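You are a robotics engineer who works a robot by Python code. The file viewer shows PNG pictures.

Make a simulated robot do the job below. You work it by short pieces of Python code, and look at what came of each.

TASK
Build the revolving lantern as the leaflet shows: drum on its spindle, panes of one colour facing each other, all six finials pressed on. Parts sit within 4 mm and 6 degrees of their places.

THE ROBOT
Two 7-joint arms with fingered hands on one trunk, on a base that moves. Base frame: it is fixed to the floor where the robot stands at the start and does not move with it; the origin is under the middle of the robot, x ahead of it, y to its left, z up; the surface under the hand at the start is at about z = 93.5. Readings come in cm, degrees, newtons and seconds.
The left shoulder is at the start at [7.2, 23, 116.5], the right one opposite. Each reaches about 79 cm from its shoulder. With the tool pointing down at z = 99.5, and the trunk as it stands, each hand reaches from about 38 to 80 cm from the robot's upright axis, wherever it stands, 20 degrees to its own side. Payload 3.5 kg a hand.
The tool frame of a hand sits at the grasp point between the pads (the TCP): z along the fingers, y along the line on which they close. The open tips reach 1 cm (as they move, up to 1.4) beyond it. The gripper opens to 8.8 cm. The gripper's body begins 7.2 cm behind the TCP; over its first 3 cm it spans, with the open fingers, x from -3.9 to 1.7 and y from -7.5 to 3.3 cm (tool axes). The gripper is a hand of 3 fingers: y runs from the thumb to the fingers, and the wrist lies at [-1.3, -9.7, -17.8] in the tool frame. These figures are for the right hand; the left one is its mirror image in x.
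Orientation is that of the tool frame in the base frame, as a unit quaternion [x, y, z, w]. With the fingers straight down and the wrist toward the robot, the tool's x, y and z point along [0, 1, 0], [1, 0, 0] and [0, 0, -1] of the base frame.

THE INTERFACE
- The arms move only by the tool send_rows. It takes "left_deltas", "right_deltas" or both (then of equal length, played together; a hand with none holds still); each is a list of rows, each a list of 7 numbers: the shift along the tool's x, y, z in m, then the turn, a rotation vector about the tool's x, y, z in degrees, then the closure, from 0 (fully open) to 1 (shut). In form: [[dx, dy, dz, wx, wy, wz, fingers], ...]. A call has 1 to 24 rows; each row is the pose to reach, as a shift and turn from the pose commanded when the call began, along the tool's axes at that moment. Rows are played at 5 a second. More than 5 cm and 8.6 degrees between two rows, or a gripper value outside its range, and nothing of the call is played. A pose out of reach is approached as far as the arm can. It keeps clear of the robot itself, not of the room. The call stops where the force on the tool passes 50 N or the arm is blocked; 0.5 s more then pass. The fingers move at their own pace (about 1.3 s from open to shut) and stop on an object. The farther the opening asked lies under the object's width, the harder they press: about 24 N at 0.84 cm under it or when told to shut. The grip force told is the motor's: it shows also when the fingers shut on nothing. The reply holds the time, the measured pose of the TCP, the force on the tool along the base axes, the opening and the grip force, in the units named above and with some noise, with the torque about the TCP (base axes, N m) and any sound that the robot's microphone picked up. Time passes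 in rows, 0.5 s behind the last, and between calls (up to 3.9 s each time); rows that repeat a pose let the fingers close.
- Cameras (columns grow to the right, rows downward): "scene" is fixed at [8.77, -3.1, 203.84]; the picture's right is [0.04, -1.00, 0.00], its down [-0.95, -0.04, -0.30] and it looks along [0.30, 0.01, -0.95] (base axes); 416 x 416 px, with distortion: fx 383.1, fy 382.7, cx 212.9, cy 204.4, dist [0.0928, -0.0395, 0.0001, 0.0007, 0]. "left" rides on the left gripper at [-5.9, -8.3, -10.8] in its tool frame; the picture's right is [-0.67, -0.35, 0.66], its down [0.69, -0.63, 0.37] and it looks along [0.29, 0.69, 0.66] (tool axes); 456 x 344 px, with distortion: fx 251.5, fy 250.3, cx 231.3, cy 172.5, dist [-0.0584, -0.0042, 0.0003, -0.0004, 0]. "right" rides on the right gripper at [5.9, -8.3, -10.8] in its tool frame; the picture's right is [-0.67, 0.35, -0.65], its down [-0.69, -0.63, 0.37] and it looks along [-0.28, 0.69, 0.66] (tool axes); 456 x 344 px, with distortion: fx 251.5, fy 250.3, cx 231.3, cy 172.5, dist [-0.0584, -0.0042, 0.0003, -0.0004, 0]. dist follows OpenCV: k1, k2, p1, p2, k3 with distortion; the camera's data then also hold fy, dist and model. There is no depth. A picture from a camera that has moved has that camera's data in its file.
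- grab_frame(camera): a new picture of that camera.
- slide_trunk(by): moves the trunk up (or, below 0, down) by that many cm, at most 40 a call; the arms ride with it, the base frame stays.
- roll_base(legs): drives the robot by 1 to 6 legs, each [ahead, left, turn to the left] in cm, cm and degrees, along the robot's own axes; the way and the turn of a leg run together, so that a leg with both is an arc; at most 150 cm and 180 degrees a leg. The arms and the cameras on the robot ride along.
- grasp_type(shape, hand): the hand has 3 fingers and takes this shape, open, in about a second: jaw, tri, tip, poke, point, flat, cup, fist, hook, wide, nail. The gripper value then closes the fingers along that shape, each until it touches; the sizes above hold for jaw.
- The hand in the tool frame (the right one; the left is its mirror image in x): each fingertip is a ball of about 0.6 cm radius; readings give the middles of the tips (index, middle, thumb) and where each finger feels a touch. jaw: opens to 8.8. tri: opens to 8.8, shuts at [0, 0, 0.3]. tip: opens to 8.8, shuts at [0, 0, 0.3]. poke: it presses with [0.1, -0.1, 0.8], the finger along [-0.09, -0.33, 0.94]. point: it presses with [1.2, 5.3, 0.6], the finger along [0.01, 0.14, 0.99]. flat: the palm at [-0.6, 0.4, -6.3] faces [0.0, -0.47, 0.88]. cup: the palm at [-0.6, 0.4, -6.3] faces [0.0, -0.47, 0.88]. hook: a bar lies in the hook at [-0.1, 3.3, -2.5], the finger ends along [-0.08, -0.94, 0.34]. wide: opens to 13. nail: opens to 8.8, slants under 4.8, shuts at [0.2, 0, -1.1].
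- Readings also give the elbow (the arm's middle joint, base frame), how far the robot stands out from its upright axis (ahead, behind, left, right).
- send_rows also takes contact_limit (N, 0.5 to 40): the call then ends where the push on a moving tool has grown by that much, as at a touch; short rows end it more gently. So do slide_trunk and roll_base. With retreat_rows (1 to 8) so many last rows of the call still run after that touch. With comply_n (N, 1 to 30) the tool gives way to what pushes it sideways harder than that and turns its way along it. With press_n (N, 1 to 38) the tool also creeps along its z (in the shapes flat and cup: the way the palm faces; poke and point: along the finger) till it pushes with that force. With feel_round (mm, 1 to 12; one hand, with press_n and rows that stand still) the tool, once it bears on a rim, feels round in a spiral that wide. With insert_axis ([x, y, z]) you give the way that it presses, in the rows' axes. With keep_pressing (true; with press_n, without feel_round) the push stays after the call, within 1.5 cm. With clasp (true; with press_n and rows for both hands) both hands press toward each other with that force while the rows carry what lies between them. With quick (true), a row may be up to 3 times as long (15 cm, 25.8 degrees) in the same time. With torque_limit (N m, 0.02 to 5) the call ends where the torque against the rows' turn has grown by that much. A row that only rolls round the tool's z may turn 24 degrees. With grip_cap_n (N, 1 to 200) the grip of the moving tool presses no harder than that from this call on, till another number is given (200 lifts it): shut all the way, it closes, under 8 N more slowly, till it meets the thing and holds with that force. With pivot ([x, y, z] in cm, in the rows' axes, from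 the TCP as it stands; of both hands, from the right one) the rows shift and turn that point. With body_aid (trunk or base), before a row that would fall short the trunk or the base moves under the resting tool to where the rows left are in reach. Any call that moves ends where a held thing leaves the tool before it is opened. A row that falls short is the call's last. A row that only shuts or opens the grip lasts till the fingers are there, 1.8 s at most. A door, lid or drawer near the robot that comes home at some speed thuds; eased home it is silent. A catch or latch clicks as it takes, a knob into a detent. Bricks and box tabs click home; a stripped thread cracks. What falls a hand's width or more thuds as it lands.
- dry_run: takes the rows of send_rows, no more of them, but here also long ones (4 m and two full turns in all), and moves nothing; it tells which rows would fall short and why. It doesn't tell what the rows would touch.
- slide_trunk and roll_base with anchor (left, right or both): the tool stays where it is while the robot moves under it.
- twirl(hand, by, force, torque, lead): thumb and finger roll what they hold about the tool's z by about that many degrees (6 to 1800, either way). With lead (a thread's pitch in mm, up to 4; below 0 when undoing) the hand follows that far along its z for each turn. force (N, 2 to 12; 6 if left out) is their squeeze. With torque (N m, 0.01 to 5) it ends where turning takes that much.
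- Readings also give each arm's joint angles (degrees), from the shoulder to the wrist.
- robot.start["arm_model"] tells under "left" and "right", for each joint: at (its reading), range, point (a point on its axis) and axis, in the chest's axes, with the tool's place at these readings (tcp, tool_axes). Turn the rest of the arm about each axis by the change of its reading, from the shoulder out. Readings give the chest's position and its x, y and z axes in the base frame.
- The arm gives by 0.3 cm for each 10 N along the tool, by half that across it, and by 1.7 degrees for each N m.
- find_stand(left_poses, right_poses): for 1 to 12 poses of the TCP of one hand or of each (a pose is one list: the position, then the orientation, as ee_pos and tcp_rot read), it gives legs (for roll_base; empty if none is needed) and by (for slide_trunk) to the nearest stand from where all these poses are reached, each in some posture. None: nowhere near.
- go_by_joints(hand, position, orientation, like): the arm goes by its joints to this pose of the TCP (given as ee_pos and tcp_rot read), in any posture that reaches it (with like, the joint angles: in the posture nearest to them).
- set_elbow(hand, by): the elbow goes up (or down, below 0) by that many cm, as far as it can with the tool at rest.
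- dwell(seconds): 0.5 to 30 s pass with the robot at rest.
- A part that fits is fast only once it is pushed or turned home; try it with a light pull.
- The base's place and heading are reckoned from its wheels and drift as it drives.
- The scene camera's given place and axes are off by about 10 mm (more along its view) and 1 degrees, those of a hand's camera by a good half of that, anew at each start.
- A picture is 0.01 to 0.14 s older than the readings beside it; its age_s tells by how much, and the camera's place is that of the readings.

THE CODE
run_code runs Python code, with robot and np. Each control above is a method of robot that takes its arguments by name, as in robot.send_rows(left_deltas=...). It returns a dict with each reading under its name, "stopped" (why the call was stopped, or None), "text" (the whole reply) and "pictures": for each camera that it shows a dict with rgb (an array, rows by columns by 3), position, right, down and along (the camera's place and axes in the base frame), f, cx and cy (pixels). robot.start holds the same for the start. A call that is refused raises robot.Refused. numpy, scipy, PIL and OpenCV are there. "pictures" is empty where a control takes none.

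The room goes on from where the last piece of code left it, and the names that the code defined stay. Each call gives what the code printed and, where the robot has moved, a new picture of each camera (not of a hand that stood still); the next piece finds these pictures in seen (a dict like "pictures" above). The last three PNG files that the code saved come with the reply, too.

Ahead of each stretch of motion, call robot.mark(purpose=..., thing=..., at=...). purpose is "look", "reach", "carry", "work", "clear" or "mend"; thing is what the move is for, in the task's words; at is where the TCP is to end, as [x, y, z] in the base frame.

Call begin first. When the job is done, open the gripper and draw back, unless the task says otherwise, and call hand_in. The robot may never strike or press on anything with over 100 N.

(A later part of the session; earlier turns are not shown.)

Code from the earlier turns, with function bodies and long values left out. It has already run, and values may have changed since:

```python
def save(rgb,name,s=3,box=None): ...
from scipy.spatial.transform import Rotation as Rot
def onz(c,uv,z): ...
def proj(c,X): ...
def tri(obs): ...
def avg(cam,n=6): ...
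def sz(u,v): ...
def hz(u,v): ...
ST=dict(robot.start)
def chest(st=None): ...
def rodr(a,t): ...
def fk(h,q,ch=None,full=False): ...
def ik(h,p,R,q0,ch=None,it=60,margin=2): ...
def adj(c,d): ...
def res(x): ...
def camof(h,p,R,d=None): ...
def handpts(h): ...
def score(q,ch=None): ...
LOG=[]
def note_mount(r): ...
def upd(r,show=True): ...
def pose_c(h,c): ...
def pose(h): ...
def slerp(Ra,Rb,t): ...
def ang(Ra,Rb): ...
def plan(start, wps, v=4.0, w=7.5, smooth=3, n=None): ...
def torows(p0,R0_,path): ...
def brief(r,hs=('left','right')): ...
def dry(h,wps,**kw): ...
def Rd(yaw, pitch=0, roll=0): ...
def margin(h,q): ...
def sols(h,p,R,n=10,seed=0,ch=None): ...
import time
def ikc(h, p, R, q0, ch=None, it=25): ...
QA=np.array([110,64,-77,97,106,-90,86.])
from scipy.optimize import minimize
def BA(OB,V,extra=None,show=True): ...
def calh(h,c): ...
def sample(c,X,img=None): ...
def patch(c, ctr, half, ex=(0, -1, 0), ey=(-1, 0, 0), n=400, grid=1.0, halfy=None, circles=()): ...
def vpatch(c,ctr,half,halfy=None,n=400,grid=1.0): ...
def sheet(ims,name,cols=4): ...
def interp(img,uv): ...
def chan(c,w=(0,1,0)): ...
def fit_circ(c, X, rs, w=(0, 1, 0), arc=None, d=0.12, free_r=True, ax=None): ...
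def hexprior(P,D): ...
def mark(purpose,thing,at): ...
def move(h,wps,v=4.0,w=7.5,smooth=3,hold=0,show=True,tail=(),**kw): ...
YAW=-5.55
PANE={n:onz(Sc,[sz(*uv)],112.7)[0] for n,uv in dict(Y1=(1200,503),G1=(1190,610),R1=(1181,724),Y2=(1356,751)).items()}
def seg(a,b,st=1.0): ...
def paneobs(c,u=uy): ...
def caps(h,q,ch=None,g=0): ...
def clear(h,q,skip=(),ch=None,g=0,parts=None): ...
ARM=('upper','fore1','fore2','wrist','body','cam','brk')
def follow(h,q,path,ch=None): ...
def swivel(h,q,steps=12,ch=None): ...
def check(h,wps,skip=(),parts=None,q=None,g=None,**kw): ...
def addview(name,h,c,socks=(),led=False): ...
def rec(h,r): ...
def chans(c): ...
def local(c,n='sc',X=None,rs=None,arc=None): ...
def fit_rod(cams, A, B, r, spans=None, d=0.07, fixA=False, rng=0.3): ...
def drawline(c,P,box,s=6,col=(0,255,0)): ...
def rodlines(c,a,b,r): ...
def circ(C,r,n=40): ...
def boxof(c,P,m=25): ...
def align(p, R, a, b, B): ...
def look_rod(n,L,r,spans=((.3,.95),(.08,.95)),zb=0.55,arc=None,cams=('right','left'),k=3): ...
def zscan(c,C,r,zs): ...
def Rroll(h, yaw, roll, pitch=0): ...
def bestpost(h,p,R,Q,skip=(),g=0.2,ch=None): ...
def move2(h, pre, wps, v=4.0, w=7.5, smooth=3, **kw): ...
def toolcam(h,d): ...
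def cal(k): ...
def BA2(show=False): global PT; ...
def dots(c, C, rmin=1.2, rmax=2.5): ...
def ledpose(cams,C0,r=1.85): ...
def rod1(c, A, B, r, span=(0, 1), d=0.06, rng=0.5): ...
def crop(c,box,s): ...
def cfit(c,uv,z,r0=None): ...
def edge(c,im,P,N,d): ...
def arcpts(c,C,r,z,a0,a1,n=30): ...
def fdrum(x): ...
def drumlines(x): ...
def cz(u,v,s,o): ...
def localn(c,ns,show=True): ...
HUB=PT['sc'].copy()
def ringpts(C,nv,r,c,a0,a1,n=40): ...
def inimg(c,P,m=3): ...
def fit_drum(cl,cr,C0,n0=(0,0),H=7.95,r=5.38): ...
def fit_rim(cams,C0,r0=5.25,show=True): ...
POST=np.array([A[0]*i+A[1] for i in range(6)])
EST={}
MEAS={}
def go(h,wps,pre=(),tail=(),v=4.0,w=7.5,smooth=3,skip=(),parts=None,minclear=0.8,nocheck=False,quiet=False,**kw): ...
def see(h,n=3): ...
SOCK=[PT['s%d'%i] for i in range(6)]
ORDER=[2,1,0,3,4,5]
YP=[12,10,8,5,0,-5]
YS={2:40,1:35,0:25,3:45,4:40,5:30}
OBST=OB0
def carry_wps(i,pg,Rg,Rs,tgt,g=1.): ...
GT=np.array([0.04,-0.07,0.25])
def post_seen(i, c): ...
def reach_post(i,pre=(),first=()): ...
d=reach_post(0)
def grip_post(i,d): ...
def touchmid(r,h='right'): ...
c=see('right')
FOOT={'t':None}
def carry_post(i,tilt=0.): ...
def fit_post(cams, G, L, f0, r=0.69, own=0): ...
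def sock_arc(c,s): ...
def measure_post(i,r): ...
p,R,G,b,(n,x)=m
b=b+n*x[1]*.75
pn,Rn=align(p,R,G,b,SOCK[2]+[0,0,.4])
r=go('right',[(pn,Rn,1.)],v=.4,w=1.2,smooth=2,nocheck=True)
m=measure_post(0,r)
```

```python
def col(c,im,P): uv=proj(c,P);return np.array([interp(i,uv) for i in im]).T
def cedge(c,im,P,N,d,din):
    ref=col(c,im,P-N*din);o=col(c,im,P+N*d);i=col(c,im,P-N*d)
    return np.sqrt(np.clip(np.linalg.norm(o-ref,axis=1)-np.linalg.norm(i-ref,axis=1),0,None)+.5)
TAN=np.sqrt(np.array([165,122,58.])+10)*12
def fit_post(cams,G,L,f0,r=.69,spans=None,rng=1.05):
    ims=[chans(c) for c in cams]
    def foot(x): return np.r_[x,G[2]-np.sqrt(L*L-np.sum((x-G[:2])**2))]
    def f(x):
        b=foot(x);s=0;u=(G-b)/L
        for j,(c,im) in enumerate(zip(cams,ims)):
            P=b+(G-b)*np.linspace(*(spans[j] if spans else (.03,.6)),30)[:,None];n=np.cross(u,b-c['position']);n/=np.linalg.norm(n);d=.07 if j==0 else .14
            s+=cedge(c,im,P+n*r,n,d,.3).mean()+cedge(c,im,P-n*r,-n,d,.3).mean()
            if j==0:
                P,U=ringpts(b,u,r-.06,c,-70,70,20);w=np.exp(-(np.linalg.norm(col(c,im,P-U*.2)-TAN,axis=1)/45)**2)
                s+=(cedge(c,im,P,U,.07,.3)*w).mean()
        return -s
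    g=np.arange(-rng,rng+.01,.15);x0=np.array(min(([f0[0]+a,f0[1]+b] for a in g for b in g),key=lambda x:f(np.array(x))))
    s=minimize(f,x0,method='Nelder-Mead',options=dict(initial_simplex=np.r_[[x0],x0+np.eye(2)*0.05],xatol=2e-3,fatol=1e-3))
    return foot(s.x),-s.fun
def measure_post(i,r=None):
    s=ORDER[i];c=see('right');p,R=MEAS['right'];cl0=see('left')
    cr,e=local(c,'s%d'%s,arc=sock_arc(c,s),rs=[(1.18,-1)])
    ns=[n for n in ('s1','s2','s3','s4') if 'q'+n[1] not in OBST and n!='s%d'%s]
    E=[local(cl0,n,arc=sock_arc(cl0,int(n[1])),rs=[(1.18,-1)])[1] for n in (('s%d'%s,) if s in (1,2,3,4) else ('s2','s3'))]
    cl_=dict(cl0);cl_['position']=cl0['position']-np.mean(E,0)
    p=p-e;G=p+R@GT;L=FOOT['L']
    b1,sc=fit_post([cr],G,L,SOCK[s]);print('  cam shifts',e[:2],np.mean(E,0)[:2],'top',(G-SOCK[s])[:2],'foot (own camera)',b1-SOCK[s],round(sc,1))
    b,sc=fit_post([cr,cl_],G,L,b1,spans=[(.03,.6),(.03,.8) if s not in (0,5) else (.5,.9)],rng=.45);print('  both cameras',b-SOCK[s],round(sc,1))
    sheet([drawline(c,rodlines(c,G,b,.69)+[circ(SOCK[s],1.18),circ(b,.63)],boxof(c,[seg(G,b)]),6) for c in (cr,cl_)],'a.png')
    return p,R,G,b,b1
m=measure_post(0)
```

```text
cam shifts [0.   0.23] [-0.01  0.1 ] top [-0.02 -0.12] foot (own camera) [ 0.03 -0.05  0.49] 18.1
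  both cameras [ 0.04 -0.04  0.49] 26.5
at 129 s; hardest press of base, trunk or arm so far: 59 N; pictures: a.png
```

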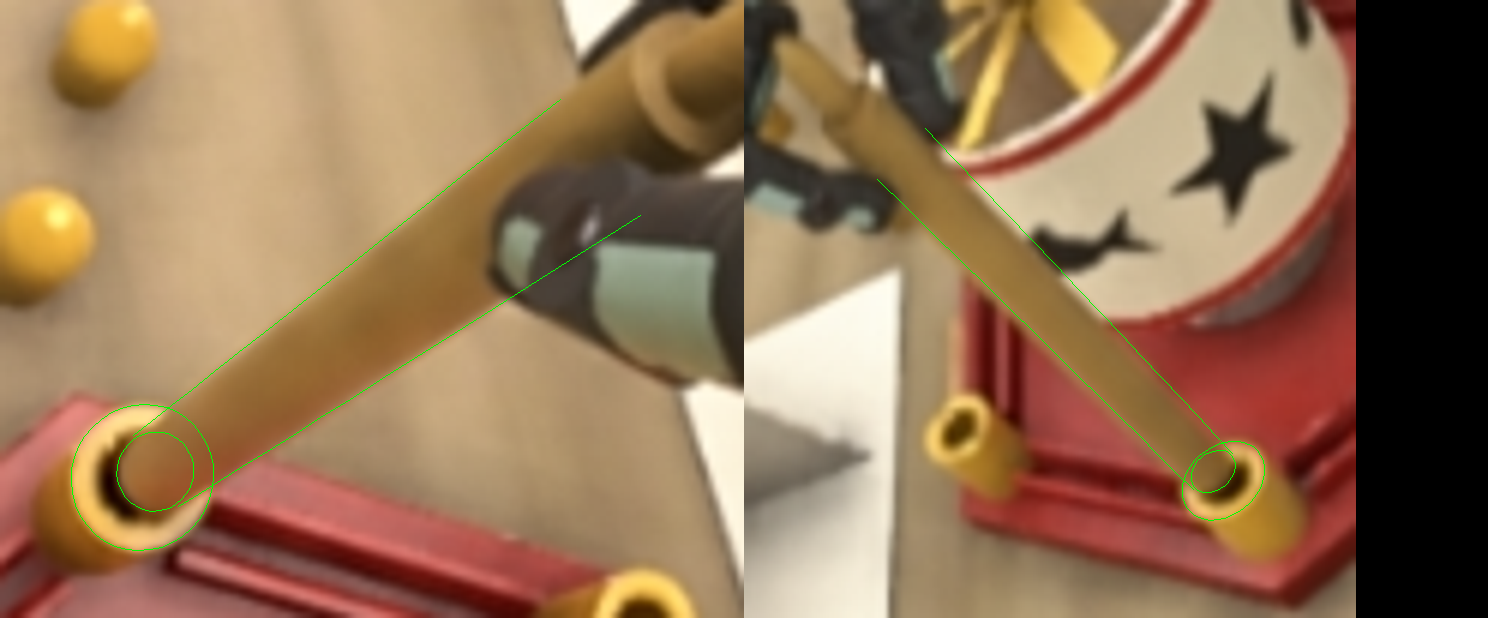

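```python
def insert_post(i,m,lim=3.5):
    p,R,G,b,b1=m;s=ORDER[i];EST['right']=(p,R)
    FOOT['t']=R.T@((G-b)/np.linalg.norm(G-b))
    pn,Rn=align(p,R,G,b,SOCK[s]+[0,0,min(.3,b[2]-SOCK[s][2]-.1)]);h0=min(.3,b[2]-SOCK[s][2]-.1)
    mark('work','post',pn-[0,0,h0+2.8])
    r=go('right',[(pn,Rn,1.,.25),(pn-[0,0,.9],Rn,1.,.3),(pn-[0,0,h0+2.4],Rn,1.,.5),(pn-[0,0,h0+3.5],Rn,1.,.25)],w=.8,smooth=1,nocheck=True,contact_limit=lim)
    depth=b[2]-SOCK[s][2]-(MEAS['right'][0][2]-p[2])*-1
    print('  foot now at',round(depth,2),'cm from the socket top');return r,depth
r,dep=insert_post(0,m)
cr=see('right');cl_=see('left')
sheet([vpatch(c,SOCK[2]+[0,0,7],3,10,n=300) for c in (cr,cl_)],'a.png')
```

```text
t 131.5 stop: stopped in row 12 (right hand): the force on the tool changed by as much as | at [ 46.19  12.99 110.44] err [0.04 0.17 0.63] F [-0.6, 0.0, 2.0] open 1.11 gf 9.7 touch [[0.06, 0.79, 0.33], None, [0.09, -0.74, 0.2]]
  foot now at -2.87 cm from the socket top
at 132 s; hardest press of base, trunk or arm so far: 59 N; pictures: scene, right, a.png
```

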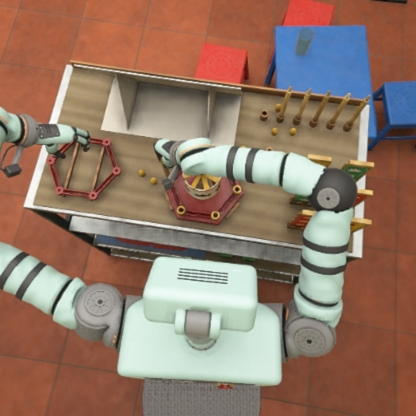

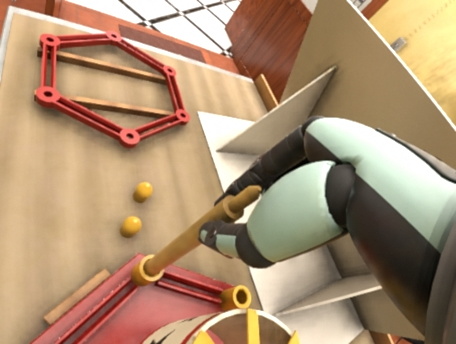

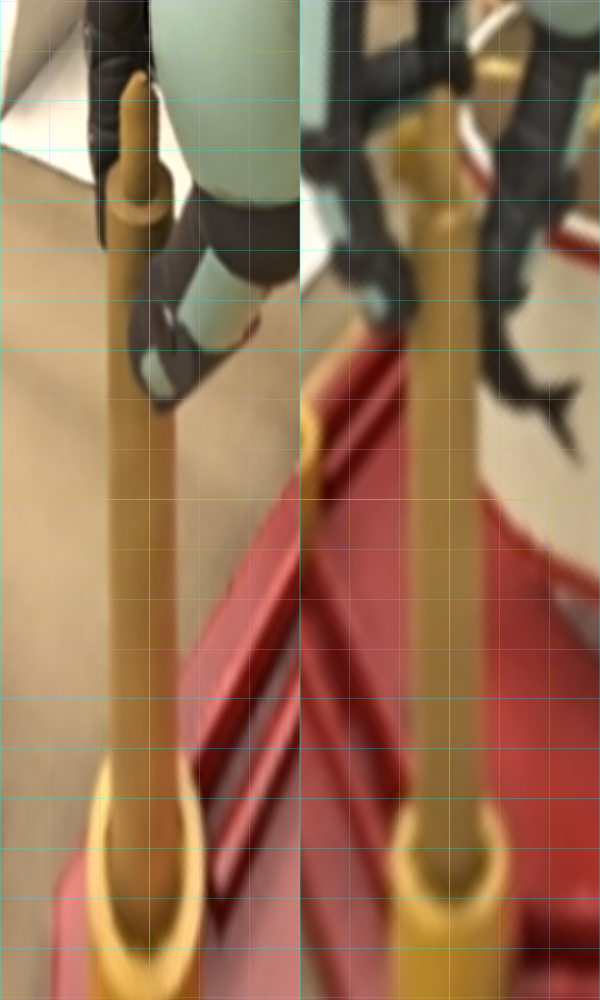

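```python
def next_post(i):
    s=ORDER[i-1];OBST['q%d'%s]=seg(SOCK[s],SOCK[s]+[0,0,15.3])
    p,R=EST['right'];Rg=Rroll('right',YP[i],10)
    first=[(p+[0,0,4],R,.58,2.),(p+[0,0,8],R,.55),(np.array([56,min(-16,POST[i,1]+5),119.5]),slerp(R,Rg,.7),.55)]
    return reach_post(i,pre=(.7,.6),first=first)
d=next_post(1)
cl_=see('left');n,x,s=rod1(local(cl_,'s3')[0],SOCK[2]+[0,0,12],SOCK[2]+[0,0,1],.69);print('first post lean',x)
```

```text
plan 23 rows, clear (np.float64(1.6), 'body', 'p3') margin 29 dq 10
 t 138.1 stop: - | at [ 69.67 -19.73 109.17] err [0.21 0.11 0.28] F [-0.6, 0.3, -0.4] open 3.22 gf 0.2 touch None
  post sideways [0.02 0.06] depth 0.13 scores 10.1 5.2 -> offset [ 0.12 -0.04]
  post from pinch [-0.08 -0.15] in tool [-0.13 -0.11 -0.02]
first post lean [-0.01 -0.01]
at 138 s; hardest press of base, trunk or arm so far: 59 N; pictures: scene, right, a.png
```

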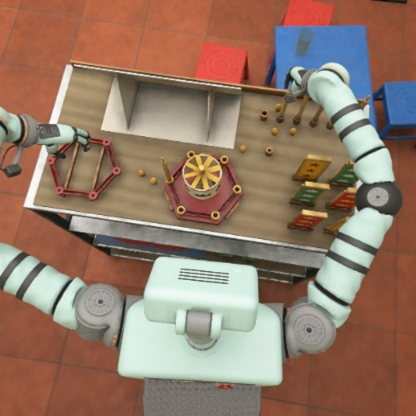

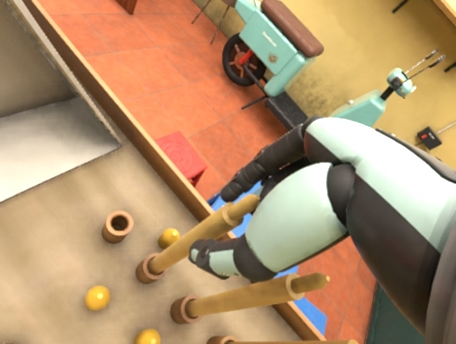

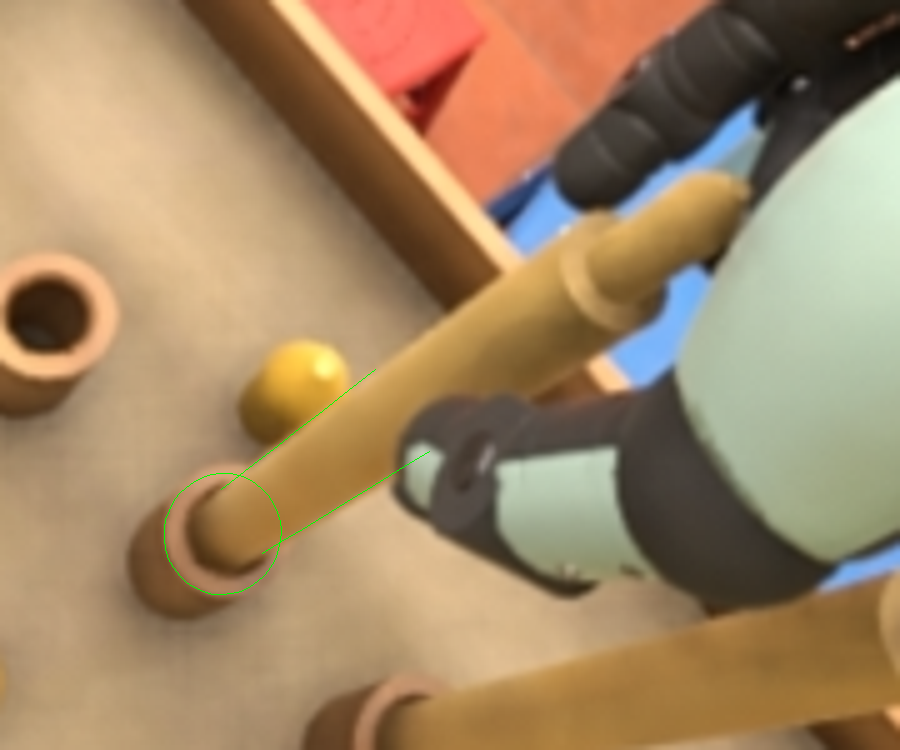

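```python
def holds(r,h='right',w=1.1):
    t=r.get(h+'_touch');return t is not None and t[0] is not None and t[2] is not None and abs(r[h+'_opening']-w)<.25 and abs(touchmid(r,h)[0])<.35
r=grip_post(1,d*1.3)
assert holds(r)
r=carry_post(1);assert holds(r);m=measure_post(1)
```

```text
t 139.8 stop: - | at [ 69.53 -19.87 108.99] err [0.09 0.14 0.01] F [-0.2, -0.6, 0.4] open 1.04 gf 9.6 touch [[0.14, 0.64, 0.26], None, [0.06, -0.84, 0.17]]
  tips [[0.11, 0.87, 0.3], [-0.73, -0.26, -4.47], [0.03, -1.2, 0.21]]
plan 17 rows, clear (np.float64(2.0), 'body', 'p3') margin 29 dq 11
 t 143.6 stop: - | at [ 54.2    7.19 114.14] err [-0.03  0.18 -0.17] F [-0.3, -0.5, -1.7] open 1.04 gf 10.1 touch [[0.14, 0.54, 0.24], None, [-0.05, -0.84, 0.17]]
  cam shifts [0.15 0.15] [-0.06  0.17] top [-0.18  0.04] foot (own camera) [-0.08 -0.11  0.83] 15.3
  both cameras [-0.06 -0.09  0.83] 27.4
at 144 s; hardest press of base, trunk or arm so far: 59 N; pictures: scene, right, a.png
```

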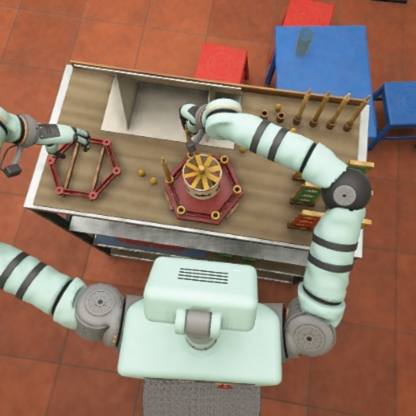

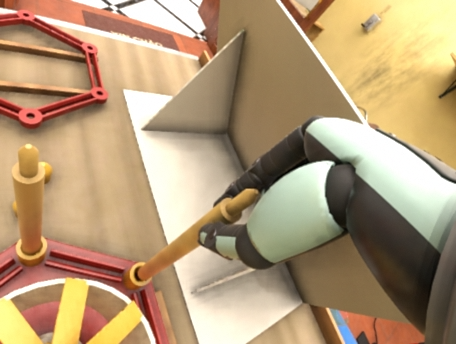

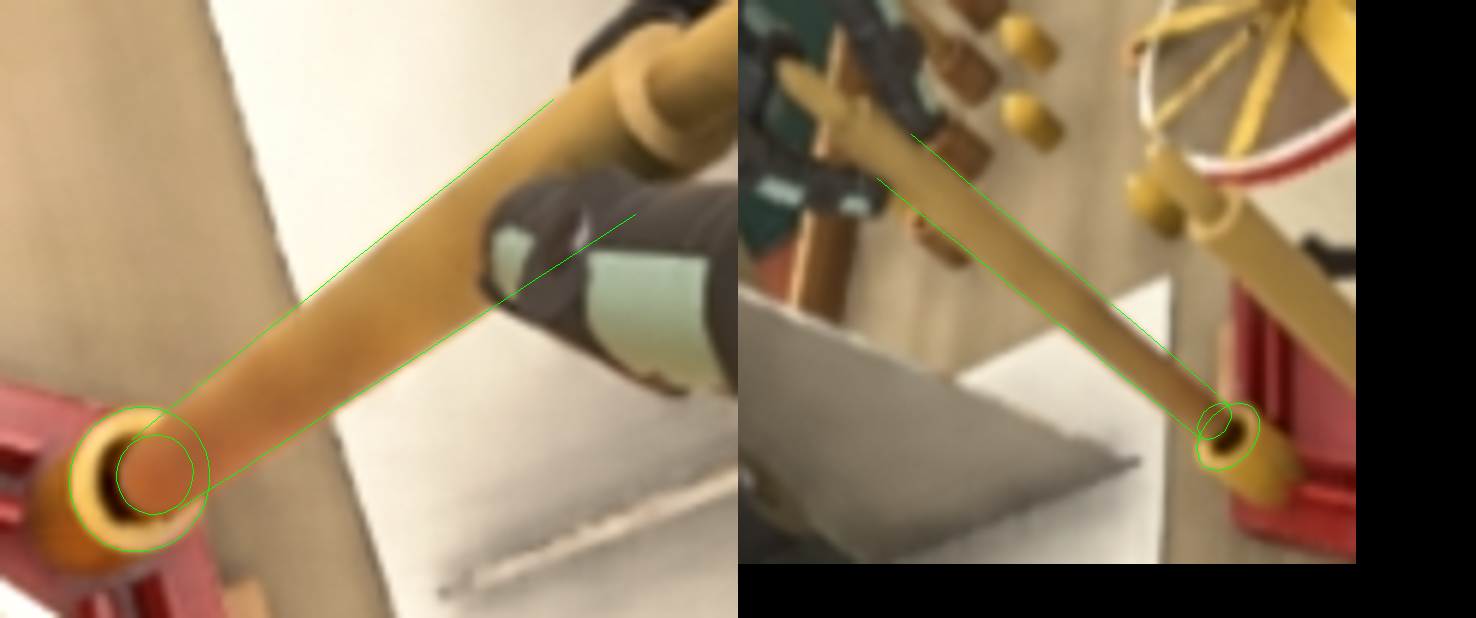

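```python
r,dep=insert_post(1,m)
if dep<-2.6: d=next_post(2)
```

```text
t 146.8 stop: stopped in row 13 (right hand): the force on the tool changed by as much as | at [ 54.36   7.19 110.62] err [0.12 0.19 0.81] F [0.3, -0.7, 2.0] open 1.05 gf 9.7 touch [[0.14, 0.64, 0.28], None, [-0.06, -0.75, 0.23]]
  foot now at -2.69 cm from the socket top
plan 22 rows, clear (np.float64(1.6), 'body', 'p4') margin 28 dq 10
 t 152.8 stop: - | at [ 68.98 -25.03 108.75] err [ 0.06 -0.04 -0.14] F [-0.3, 0.1, 0.4] open 3.24 gf 0.0 touch None
  post sideways [0.03 0.07] depth -0.06 scores 9.3 5.5 -> offset [-0.06  0.  ]
  post from pinch [-0.12  0.04] in tool [ 0.05 -0.11  0.01]
at 153 s; hardest press of base, trunk or arm so far: 59 N; pictures: scene, right, a.png
```

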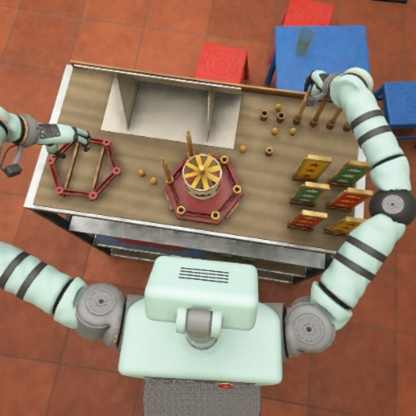

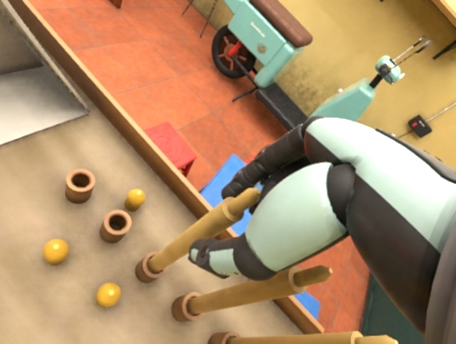

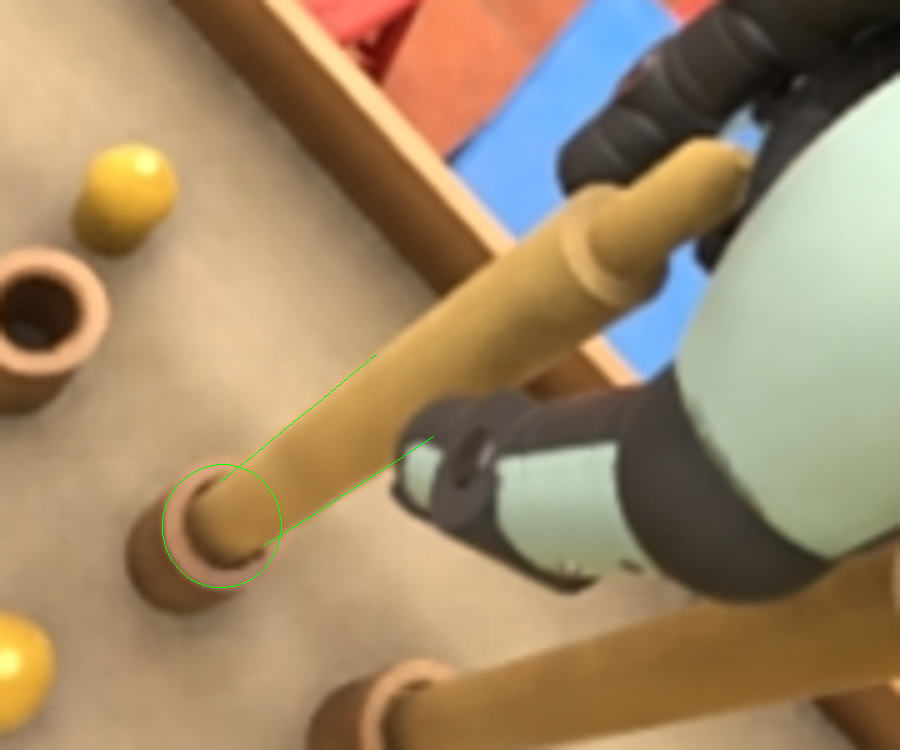

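```python
r=grip_post(2,d*0.5)
assert holds(r)
r=carry_post(2);assert holds(r);m=measure_post(2)
```

```text
t 155.2 stop: - | at [ 68.96 -25.02 108.8 ] err [ 0.01 -0.01 -0.04] F [-0.4, 0.2, -0.2] open 1.58 gf 9.9 touch [[0.08, 0.76, 0.13], None, [-0.02, -0.76, 0.03]]
  tips [[0.11, 0.97, 0.2], [-0.67, -0.15, -4.99], [0.04, -1.12, 0.1]]
Traceback (most recent call last):
  File "code81", line 3, in <module>
    assert holds(r)
           ~~~~~^^^
AssertionError
at 155 s; hardest press of base, trunk or arm so far: 59 N; pictures: scene, right
```

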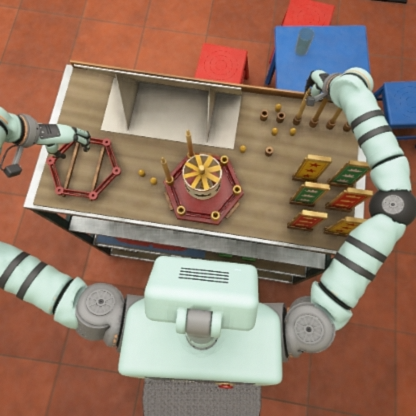

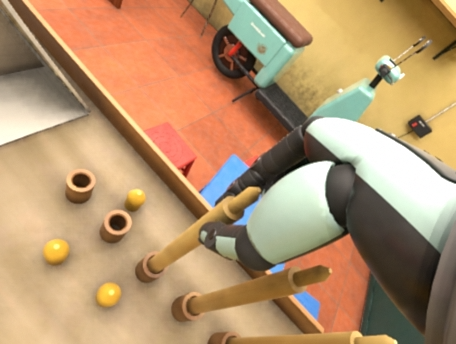

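```python
def holds(r,h='right',w=1.42):
    t=r.get(h+'_touch');return t is not None and t[0] is not None and t[2] is not None and abs(np.linalg.norm(np.array(t[0])-t[2])-w)<.3 and abs(touchmid(r,h)[0])<.35 and r[h+'_grip_force']>3
r=carry_post(2);assert holds(r);m=measure_post(2)
```

```text
plan 15 rows, clear (np.float64(1.9), 'body', 'p4') margin 28 dq 11
 t 157.7 stop: stopped in row 11 (right hand): the held thing left the tool; the commanded | at [ 57.89 -15.92 116.02] err [  4.64 -12.98   1.88] F [0.6, -0.2, 0.1] open 0.0 gf 1.2 touch None
  | stopped in row 11 (right hand): the held thing left the tool; the commanded pose is now the measured one
Traceback (most recent call last):
  File "code82", line 4, in <module>
    r=carry_post(2);assert holds(r);m=measure_post(2)
                           ~~~~~^^^
AssertionError
at 158 s; hardest press of base, trunk or arm so far: 59 N; pictures: scene, right
```

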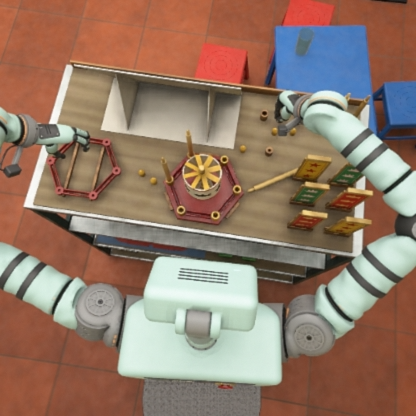

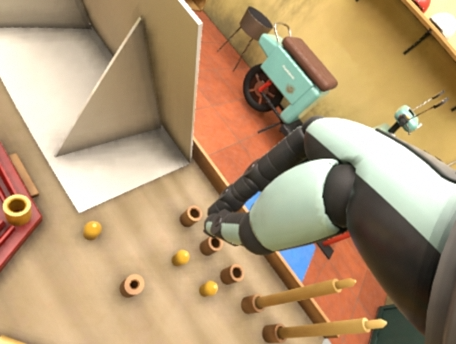

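```python
print(LOG[-1]['text'])
S13=avg('scene',6);R13=avg('right',4);L13=avg('left',4)
save(S13['rgb'],'s.png',8,(200,100,370,240));save(R13['rgb'],'r.png',3);save(L13['rgb'],'l.png',6,(200,0,400,130))
```

```text
time: 157.7
left_ee_pos: [43.07, 31.87, 122.14]
left_tcp_rot: [0.97, 0.242, 0.002, 0.001]
left_force: [0.8, -0.4, 0.3]
left_ft_torque: [-0.03, 0.01, 0.02]
left_opening: 3.87
left_grip_force: 0.0
left_shape: jaw
left_fingertips: [[-0.56, 2.55, 0.29], [0.86, 2.5, 0.42], [0.02, -2.7, 0.19]]
left_joint angles: [76.3, 88.4, -21.2, 94.0, 162.2, -118.6, 18.3]
left_elbow: [19.69, 50.57, 121.11]
right_ee_pos: [57.9, -16.11, 116.17]
right_tcp_rot: [0.595, 0.799, 0.059, -0.061]
right_force: [0.6, -0.2, 0.1]
right_ft_torque: [0.05, 0.01, -0.02]
right_opening: 0.0
right_grip_force: 1.2
right_shape: tip
right_fingertips: [[0.07, 0.73, 0.33], [-0.69, -0.3, -4.13], [-0.05, -0.73, 0.29]]
right_joint angles: [128.4, 70.2, -101.0, 92.2, 125.8, -62.1, 51.0]
right_elbow: [26.45, -40.85, 131.68]
right joints allow a turn about the tool's z of: [100.0, -80.0]
trunk travel left (down, up): [-21.8, 23.7]
robot x, y, heading: [0.1, 0.14, -0.1]
stands out: [61.9, 23.0, 57.0, 48.5]
chest position: [2.0, -0.02, 113.7]
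chest axes: [[0.9878, 0.0002, -0.1557], [-0.0001, 1.0, 0.0007], [0.1557, -0.0007, 0.9878]]
hardest press of base, trunk or arm so far: 59 N
stops so far: 1
stopped in row 11 (right hand): the held thing left the tool; the commanded pose is now the measured one
at 158 s; hardest press of base, trunk or arm so far: 59 N; pictures: s.png, r.png, l.png
```

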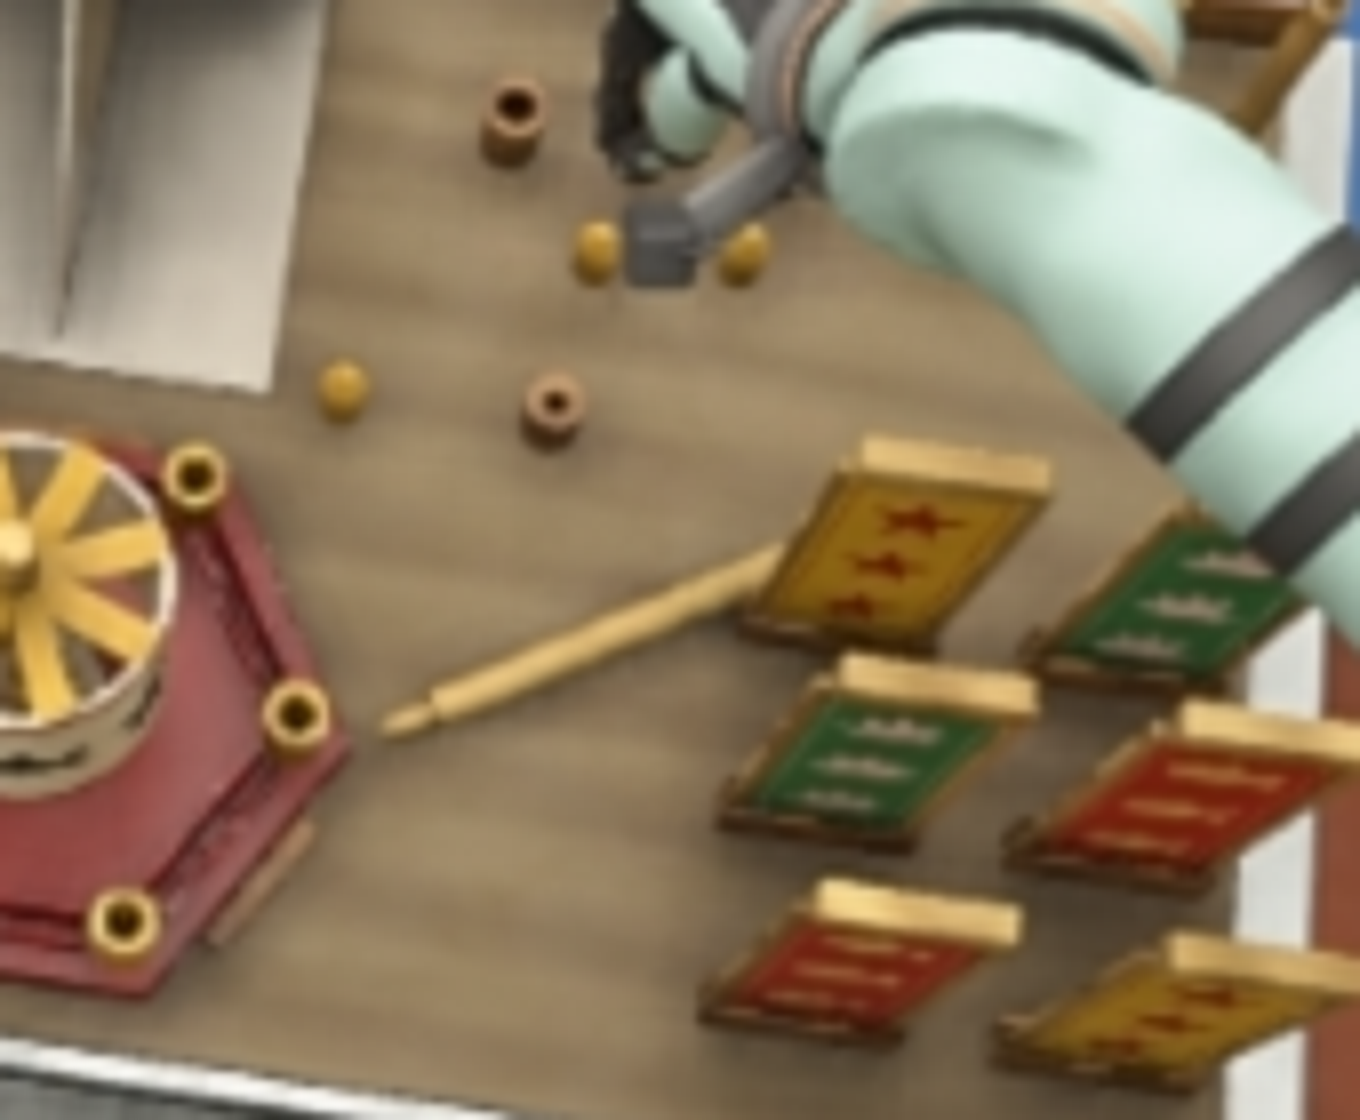

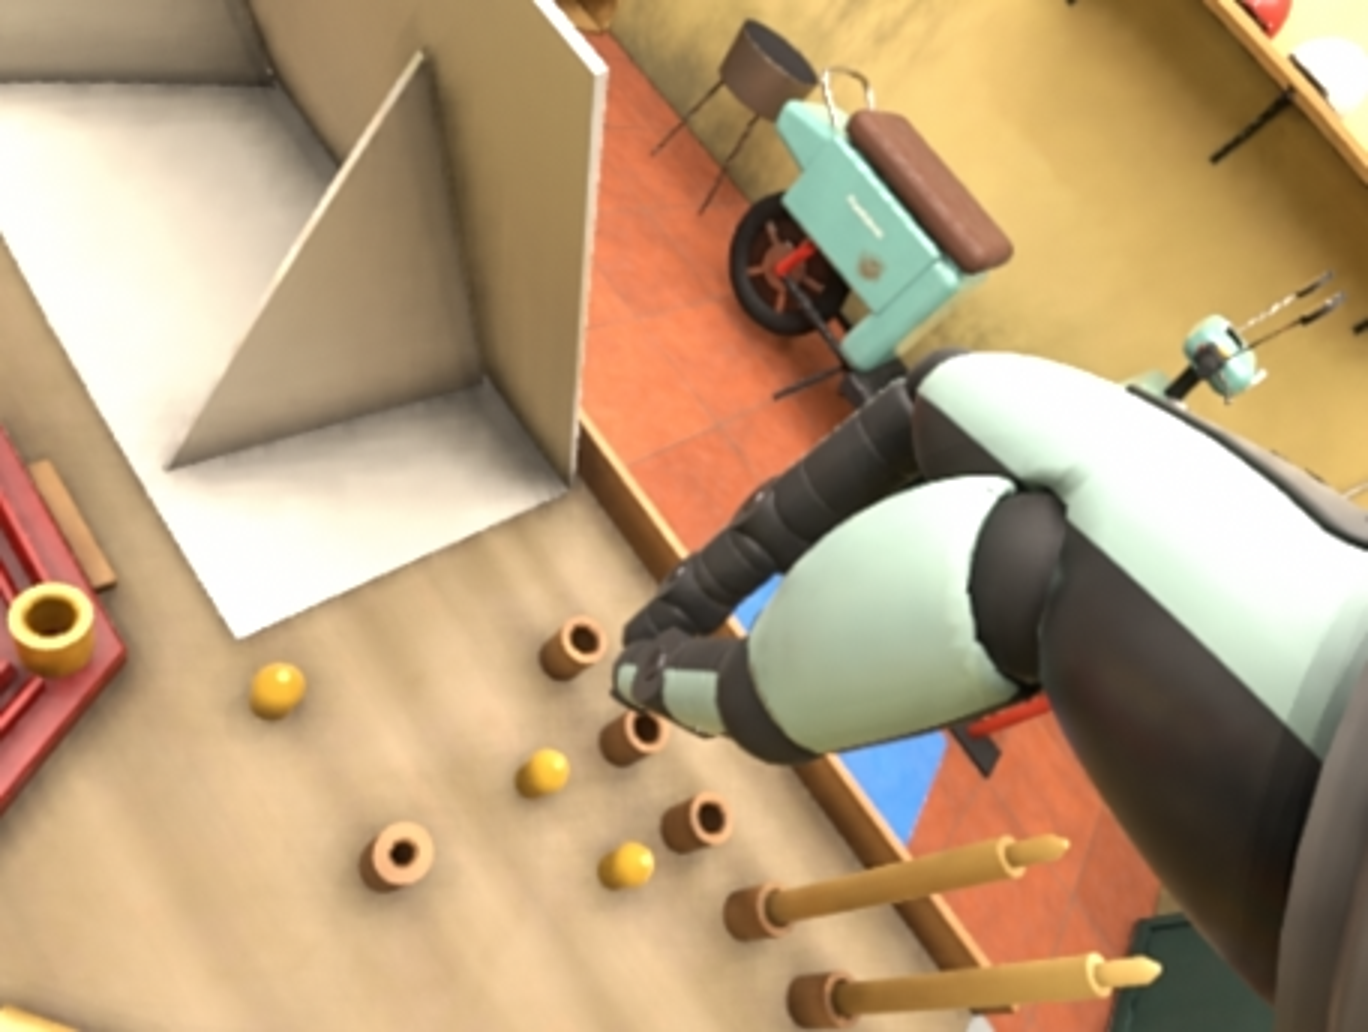

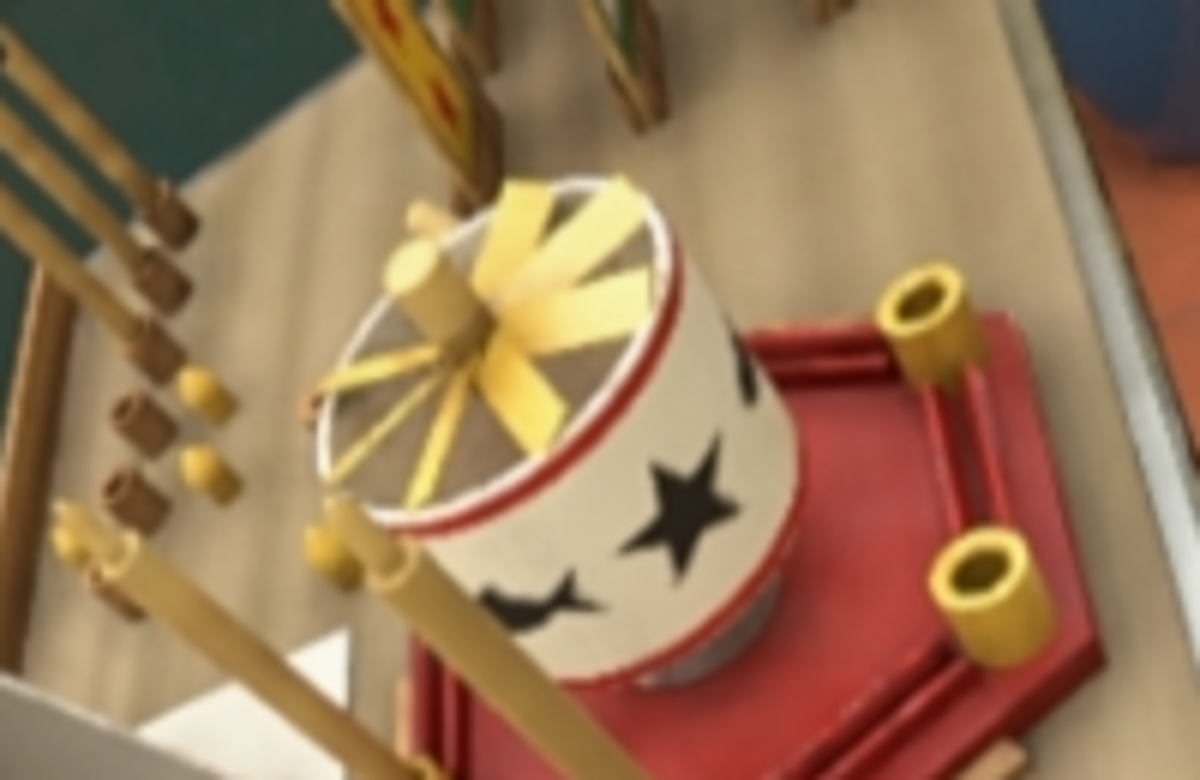

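```python
Sc=cal('S');Sc['rgb']=S13['rgb']
A_=onz(Sc,[cz(384,729,8,(200,100)),cz(440,706,8,(200,100)),cz(775,563,8,(200,100))],95.2);print(A_)
uP=(A_[1]-A_[2])/np.linalg.norm(A_[1]-A_[2]);TIP=A_[1]+uP*2.25;FT=TIP-uP*18.05;hd=np.degrees(np.arctan2(uP[1],uP[0]));print(TIP,FT,hd)
print(tri([(Sc,cz(775,563,8,(200,100)))]+[(calh('left',L13),cz(420,212,6,(200,0)))]),onz(calh('left',L13),[cz(420,212,6,(200,0))],95.2))
OBST.pop('lefthand');OBST.pop('p3',None)
OBST['base']=np.concatenate([seg(HUB*[1,1,0]+(SOCK[i]-HUB)*[1.19,1.19,0]+[0,0,96],HUB*[1,1,0]+(SOCK[(i+1)%6]-HUB)*[1.19,1.19,0]+[0,0,96]) for i in range(6)])
ql=np.array(ST['left_joint angles'])
for dist in (5,6.5,8):
    for roll in (15,20,25):
        R=Rroll('left',hd-90,roll);gp=TIP-uP*dist;gp[2]=95.6
        b=bestpost('left',gp,R,np.array([133,11,-122,88,82,-42,154.]),g=.65)
        print(dist,roll,None if b is None else (b[0],b[1].round(),b[2],b[3],clear('left',b[1],parts=ARM)))
```

```text
[[ 44.8  -10.42  95.2 ]
 [ 45.82 -12.48  95.2 ]
 [ 52.18 -24.93  95.2 ]]
[ 44.79 -10.47  95.2 ] [ 53.01 -26.55  95.2 ] 117.06757470486941
(array([ 52.08, -24.74,  96.12]), [array([ 0. , -0.8]), array([ 1. , -0.3])]) [[ 52.84 -26.45  95.2 ]]
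5 15 (np.float64(-0.0), array([ 160.,  -13., -139.,   85.,  140.,  -36.,  138.]), (np.float64(-0.0), 'cam', 'G1'), 8, (np.float64(-0.0), 'cam', 'G1'))
5 20 (np.float64(1.0), array([ 163.,  -15., -142.,   89.,  136.,  -27.,  143.]), (np.float64(1.0), 'cam', 'G1'), 5, (np.float64(1.0), 'cam', 'G1'))
5 25 (np.float64(1.6), array([ 161.,  -11., -139.,   93.,  112.,  -27.,  166.]), (np.float64(2.0), 'cam', 'G1'), 6, (np.float64(2.0), 'cam', 'G1'))
6.5 15 (np.float64(-1.3), array([ 162.,  -19., -145.,   80.,  158.,  -34.,  124.]), (np.float64(-1.3), 'cam', 'G1'), 2, (np.float64(-1.3), 'cam', 'G1'))
6.5 20 (np.float64(-0.4), array([ 164.,  -19., -145.,   84.,  150.,  -26.,  131.]), (np.float64(-0.4), 'cam', 'G1'), 2, (np.float64(-0.4), 'cam', 'G1'))
6.5 25 (np.float64(0.5), array([ 166.,  -20., -145.,   88.,  137.,  -19.,  144.]), (np.float64(0.5), 'cam', 'G1'), 2, (np.float64(0.5), 'cam', 'G1'))
8 15 (np.float64(-1.7), array([ 160.,  -20., -145.,   75.,  158.,  -38.,  124.]), (np.float64(-1.7), 'cam', 'G1'), 2, (np.float64(-1.7), 'cam', 'G1'))
8 20 (np.float64(-1.5), array([ 162.,  -20., -145.,   80.,  151.,  -30.,  131.]), (np.float64(-1.5), 'cam', 'G1'), 2, (np.float64(-1.5), 'cam', 'G1'))
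8 25 (np.float64(-0.9), array([ 163.,  -20., -145.,   84.,  140.,  -23.,  142.]), (np.float64(-0.9), 'cam', 'G1'), 2, (np.float64(-0.9), 'cam', 'G1'))
at 158 s; hardest press of base, trunk or arm so far: 59 N; pictures: none, as the robot has not moved
```

```python
def chshift(dx,dy,dth=0,dz=0):
    cp,cR=chest();Q=Rot.from_euler('z',dth,degrees=True).as_matrix();return Q@cp+[dx,dy,dz],Q@cR
SIDE={k:(HUB*[1,1,0]+8.64*np.array([np.cos(np.radians(YAW+60*k)),np.sin(np.radians(YAW+60*k)),0])) for k in range(6)}
def mg(h,p,R,Q,ch):
    q,e=ikc(h,p,R,Q,ch,it=10);return round(margin(h,q)) if e<.1 else -1
t0=time.time()
for dx,dy in ((0,0),(-6,0),(-8,6),(-6,12),(-10,4),(0,14),(-4,16)):
    ch=chshift(dx,dy)
    a=[mg('right',np.r_[PANE[n][:2],111.5],Rd(YAW),QA,ch) for n in ('R1','Y2','G1','R2','Y1','G2')]
    b=[[mg('right',SIDE[k]+[0,0,z],Rd(y),QA,ch) for z in (133,114)] for k,y in ((0,YAW),(3,YAW),(1,YAW+60),(4,YAW+60),(2,YAW+120),(5,YAW+120))]
    c=[[mg('right',SIDE[k]+[0,0,z],Rd(y),QA,ch) for z in (133,114)] for k,y in ((2,YAW-60),(5,YAW-60))]
    d=[[mg('left',SIDE[k]+[0,0,z],Rd(y),np.array([140,60,-97,106,127,-74,73.]),ch) for z in (133,114)] for k,y in ((2,YAW-60),(5,YAW-60))]
    print((dx,dy),a,b,c,'left',d)
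print(time.time()-t0)
```

```text
(0, 0) [-1, 3, 10, 15, 25, 30] [[34, 51], [10, 28], [39, 52], [16, 23], [9, 23], [-1, 6]] [[-1, -1], [-1, 7]] left [[6, 25], [18, 41]]
(-6, 0) [7, 12, 23, 27, 39, 43] [[-1, 53], [18, 36], [-1, 47], [21, 35], [-1, 22], [-1, 8]] [[-1, -1], [-1, 11]] left [[8, 29], [-1, 39]]
(-8, 6) [14, 23, 30, 38, 48, 54] [[-1, 55], [20, 31], [-1, 52], [17, 37], [-1, 16], [-1, 2]] [[-1, -1], [-1, 17]] left [[11, 34], [-1, 42]]
(-6, 12) [16, 20, 31, 34, 48, 49] [[39, 58], [17, 20], [34, 49], [10, 32], [-1, 10], [-1, -1]] [[-1, 3], [-1, 19]] left [[15, 39], [-1, 36]]
(-10, 4) [17, 24, 33, 39, 52, 56] [[-1, 54], [23, 38], [-1, 46], [21, 42], [-1, 18], [-1, 10]] [[-1, -1], [-1, 18]] left [[11, 32], [-1, 40]]
(0, 14) [9, 9, 22, 22, 36, 36] [[32, 41], [9, 8], [25, 45], [3, 20], [-1, 9], [-1, -1]] [[-1, -1], [-1, 13]] left [[15, 35], [-1, 40]]
(-4, 16) [17, 16, 31, 29, 48, 44] [[39, 49], [14, 13], [27, 45], [5, 28], [-1, 6], [-1, -1]] [[-1, 5], [3, 17]] left [[17, 42], [-1, 29]]
7.305263042449951
at 158 s; hardest press of base, trunk or arm so far: 59 N; pictures: none, as the robot has not moved
```

```python
def Rpost(h,yaw,roll,pitch):
    # pitch about the lying post's own axis
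    R=Rroll(h,yaw,roll);ax=Rd(yaw)[:,0];return Rot.from_rotvec(ax*np.radians(pitch)).as_matrix()@R
t0=time.time()
for dx,dy in ((0,0),(-6,0),(-6,10),(0,12)):
    ch=chshift(dx,dy)
    for roll,pitch in ((-15,0),(-25,0),(-20,12)):
        R=Rpost('right',hd-90,roll,pitch);gp=TIP-uP*4.5;gp[2]=95.6
        b=bestpost('right',gp,R,QA,g=.65,ch=ch)
        print('right',(dx,dy),roll,pitch,None if b is None else (b[0],b[1].round(),b[2],b[3],clear('right',b[1],ch=ch,parts=ARM)))
for yaw,roll,pitch in ((27,25,0),(23,25,0),(27,25,10),(27,25,-10),(23,28,-10)):
    R=Rpost('left',yaw,roll,pitch);gp=TIP-uP*4.5;gp[2]=95.6
    b=bestpost('left',gp,R,np.array([133,11,-122,88,82,-42,154.]),g=.65)
    print('left',yaw,roll,pitch,R[:,2].round(2),None if b is None else (b[0],b[1].round(),b[2],b[3],clear('left',b[1],parts=ARM)))
print(time.time()-t0)
```

```text
right (0, 0) -15 0 (np.float64(-0.4), array([ 136.,   56., -134.,  130.,   60.,  -50.,  104.]), (np.float64(-0.4), 'fore2', 'R1'), 13, (np.float64(-0.4), 'fore2', 'R1'))
right (0, 0) -25 0 (np.float64(1.7), array([ 139.,   46., -137.,  131.,   61.,  -58.,  111.]), (np.float64(1.7), 'fore2', 'R1'), 10, (np.float64(1.7), 'fore2', 'R1'))
right (0, 0) -20 12 (np.float64(2.9), array([ 139.,   47., -135.,  122.,   84.,  -48.,   83.]), (np.float64(3.5), 'fore2', 'R1'), 12, (np.float64(3.5), 'fore2', 'R1'))
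right (-6, 0) -15 0 (np.float64(-0.5), array([ 133.,   52., -134.,  116.,   65.,  -42.,   91.]), (np.float64(-0.5), 'fore2', 'R1'), 13, (np.float64(-0.5), 'fore2', 'R1'))
right (-6, 0) -25 0 (np.float64(1.6), array([ 136.,   45., -137.,  118.,   64.,  -50.,   99.]), (np.float64(1.6), 'fore2', 'R1'), 10, (np.float64(1.6), 'fore2', 'R1'))
right (-6, 0) -20 12 (np.float64(3.0), array([ 135.,   44., -135.,  108.,   93.,  -44.,   68.]), (np.float64(3.1), 'fore2', 'R1'), 12, (np.float64(3.1), 'fore2', 'R1'))
right (-6, 10) -15 0 (np.float64(-0.8), array([ 128.,   72., -134.,  118.,   64.,  -39.,   71.]), (np.float64(-0.8), 'fore2', 'R1'), 13, (np.float64(-0.8), 'fore2', 'R1'))
right (-6, 10) -25 0 (np.float64(1.2), array([ 131.,   67., -137.,  121.,   57.,  -49.,   83.]), (np.float64(1.2), 'fore2', 'R1'), 10, (np.float64(1.2), 'fore2', 'R1'))
right (-6, 10) -20 12 (np.float64(2.7), array([ 132.,   63., -136.,  112.,   87.,  -44.,   56.]), (np.float64(2.7), 'fore2', 'R1'), 11, (np.float64(2.7), 'fore2', 'R1'))
right (0, 12) -15 0 (np.float64(-1.2), array([ 130.,   84., -136.,  131.,   60.,  -46.,   73.]), (np.float64(-1.2), 'fore2', 'R1'), 11, (np.float64(-1.2), 'fore2', 'R1'))
right (0, 12) -25 0 (np.float64(0.5), array([ 132.,   78., -139.,  135.,   53.,  -57.,   86.]), (np.float64(0.5), 'fore2', 'R1'), 8, (np.float64(0.5), 'fore2', 'R1'))
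right (0, 12) -20 12 (np.float64(2.2), array([ 134.,   74., -137.,  126.,   79.,  -51.,   64.]), (np.float64(2.2), 'fore2', 'R1'), 10, (np.float64(2.2), 'fore2', 'R1'))
left 27 25 0 [ 0.19 -0.38 -0.91] (np.float64(1.7), array([ 163.,  -13., -140.,   94.,  113.,  -24.,  165.]), (np.float64(1.8), 'body', 's5'), 7, (np.float64(1.8), 'body', 's5'))
left 23 25 0 [ 0.17 -0.39 -0.91] (np.float64(1.3), array([ 164.,  -13., -142.,   96.,  106.,  -18.,  167.]), (np.float64(1.6), 'body', 's5'), 5, (np.float64(1.6), 'body', 's5'))
left 27 25 10 [ 0.05 -0.45 -0.89] (np.float64(1.6), array([ 157.,   -5., -138.,   93.,  123.,  -22.,  150.]), (np.float64(1.6), 'body', 's5'), 9, (np.float64(1.6), 'body', 's5'))
left 27 25 -10 [ 0.33 -0.31 -0.89] None
left 23 28 -10 [ 0.32 -0.37 -0.87] (np.float64(0.7), array([  47.,  -17.,  -41.,   99.,   15., -122.,  120.]), (np.float64(0.7), 'fore2', 's4'), 6, (np.float64(0.7), 'fore2', 's4'))
5.039799690246582
at 158 s; hardest press of base, trunk or arm so far: 59 N; pictures: none, as the robot has not moved
```

```python
Rk=Rroll('right',24.5,-27);uk=Rd(24.5)[:,0];gp=TIP-uP*4.2;gp[2]=94.46+0.82+0.27
b=bestpost('right',gp,Rk,QA,g=.65);print(b,clear('right',b[1],parts=ARM));qk=b[1]
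for q in swivel('right',qk,3): print(q.round(),round(margin('right',q)),clear('right',q,parts=ARM),fk('right',q,full=True)[2][3].round(1))
_,Rv=align(np.zeros(3),Rk,uk,np.zeros(3),np.zeros(3))
def Rz(a): return Rot.from_euler('z',a,degrees=True).as_matrix()
for s in (0,3,4,5):
    for th in (-75,-60,-45,-30,-15,0,20):
        Rf=Rz(th)@Rv;b=bestpost('right',SOCK[s]+[0,0,15.25-4.2],Rf,QA,g=.85)
        if b and b[0]>1: print(s,th,b[0],b[1].round(),b[2],b[3])
```

```text
(np.float64(2.2), array([ 141.14,   41.45, -138.03,  130.21,   64.61,  -60.24,  115.2 ]), (np.float64(3.0), 'body', 's5'), 9) (np.float64(3.0), 'body', 's5')
[ 147.   35. -145.  130.   60.  -52.  121.] 2 (np.float64(3.0), 'body', 's5') [ 28.9 -23.1 137.7]
[ 147.   34. -145.  130.   60.  -52.  121.] 2 (np.float64(3.0), 'body', 's5') [ 28.8 -23.  137.8]
[ 145.   36. -143.  130.   61.  -54.  120.] 4 (np.float64(3.0), 'body', 's5') [ 29.2 -24.  137.4]
[ 141.   41. -138.  130.   65.  -60.  115.] 9 (np.float64(3.0), 'body', 's5') [ 30.1 -26.9 136. ]
[ 136.   46. -132.  130.   67.  -67.  112.] 14 (np.float64(2.2), 'fore2', 'R1') [ 31.  -29.7 134.2]
[ 131.   50. -126.  131.   70.  -73.  109.] 13 (np.float64(1.4), 'fore2', 'R1') [ 31.6 -32.1 132.2]
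[ 125.   54. -119.  131.   72.  -79.  106.] 13 (np.float64(0.4), 'fore2', 'R1') [ 32.2 -34.2 129.9]
0 -75 2.2 [  49.   -5.  -20.  124.   18. -124.  137.] (np.float64(1.7), 'thumb', 'drum') 18
0 -60 2.8 [  46.   -6.  -10.  127.   30. -115.  118.] (np.float64(2.2), 'thumb', 'drum') 17
3 -60 1.9 [  46.  -15.  -48.  135.   27. -151.  160.] (np.float64(1.6), 'fing', 'drum') 8
3 -45 1.1 [  40.  -16.  -39.  140.   31. -134.  134.] (np.float64(1.2), 'fing', 'drum') 4
3 -15 2.0 [  44.   -4.  -20.  136.   69. -118.  116.] (np.float64(1.2), 'fing', 'drum') 8
3 0 1.4 [112.  59. -94. 130.  25. -18. 164.] (np.float64(1.1), 'fing', 'drum') 8
at 158 s; hardest press of base, trunk or arm so far: 59 N; pictures: none, as the robot has not moved
```

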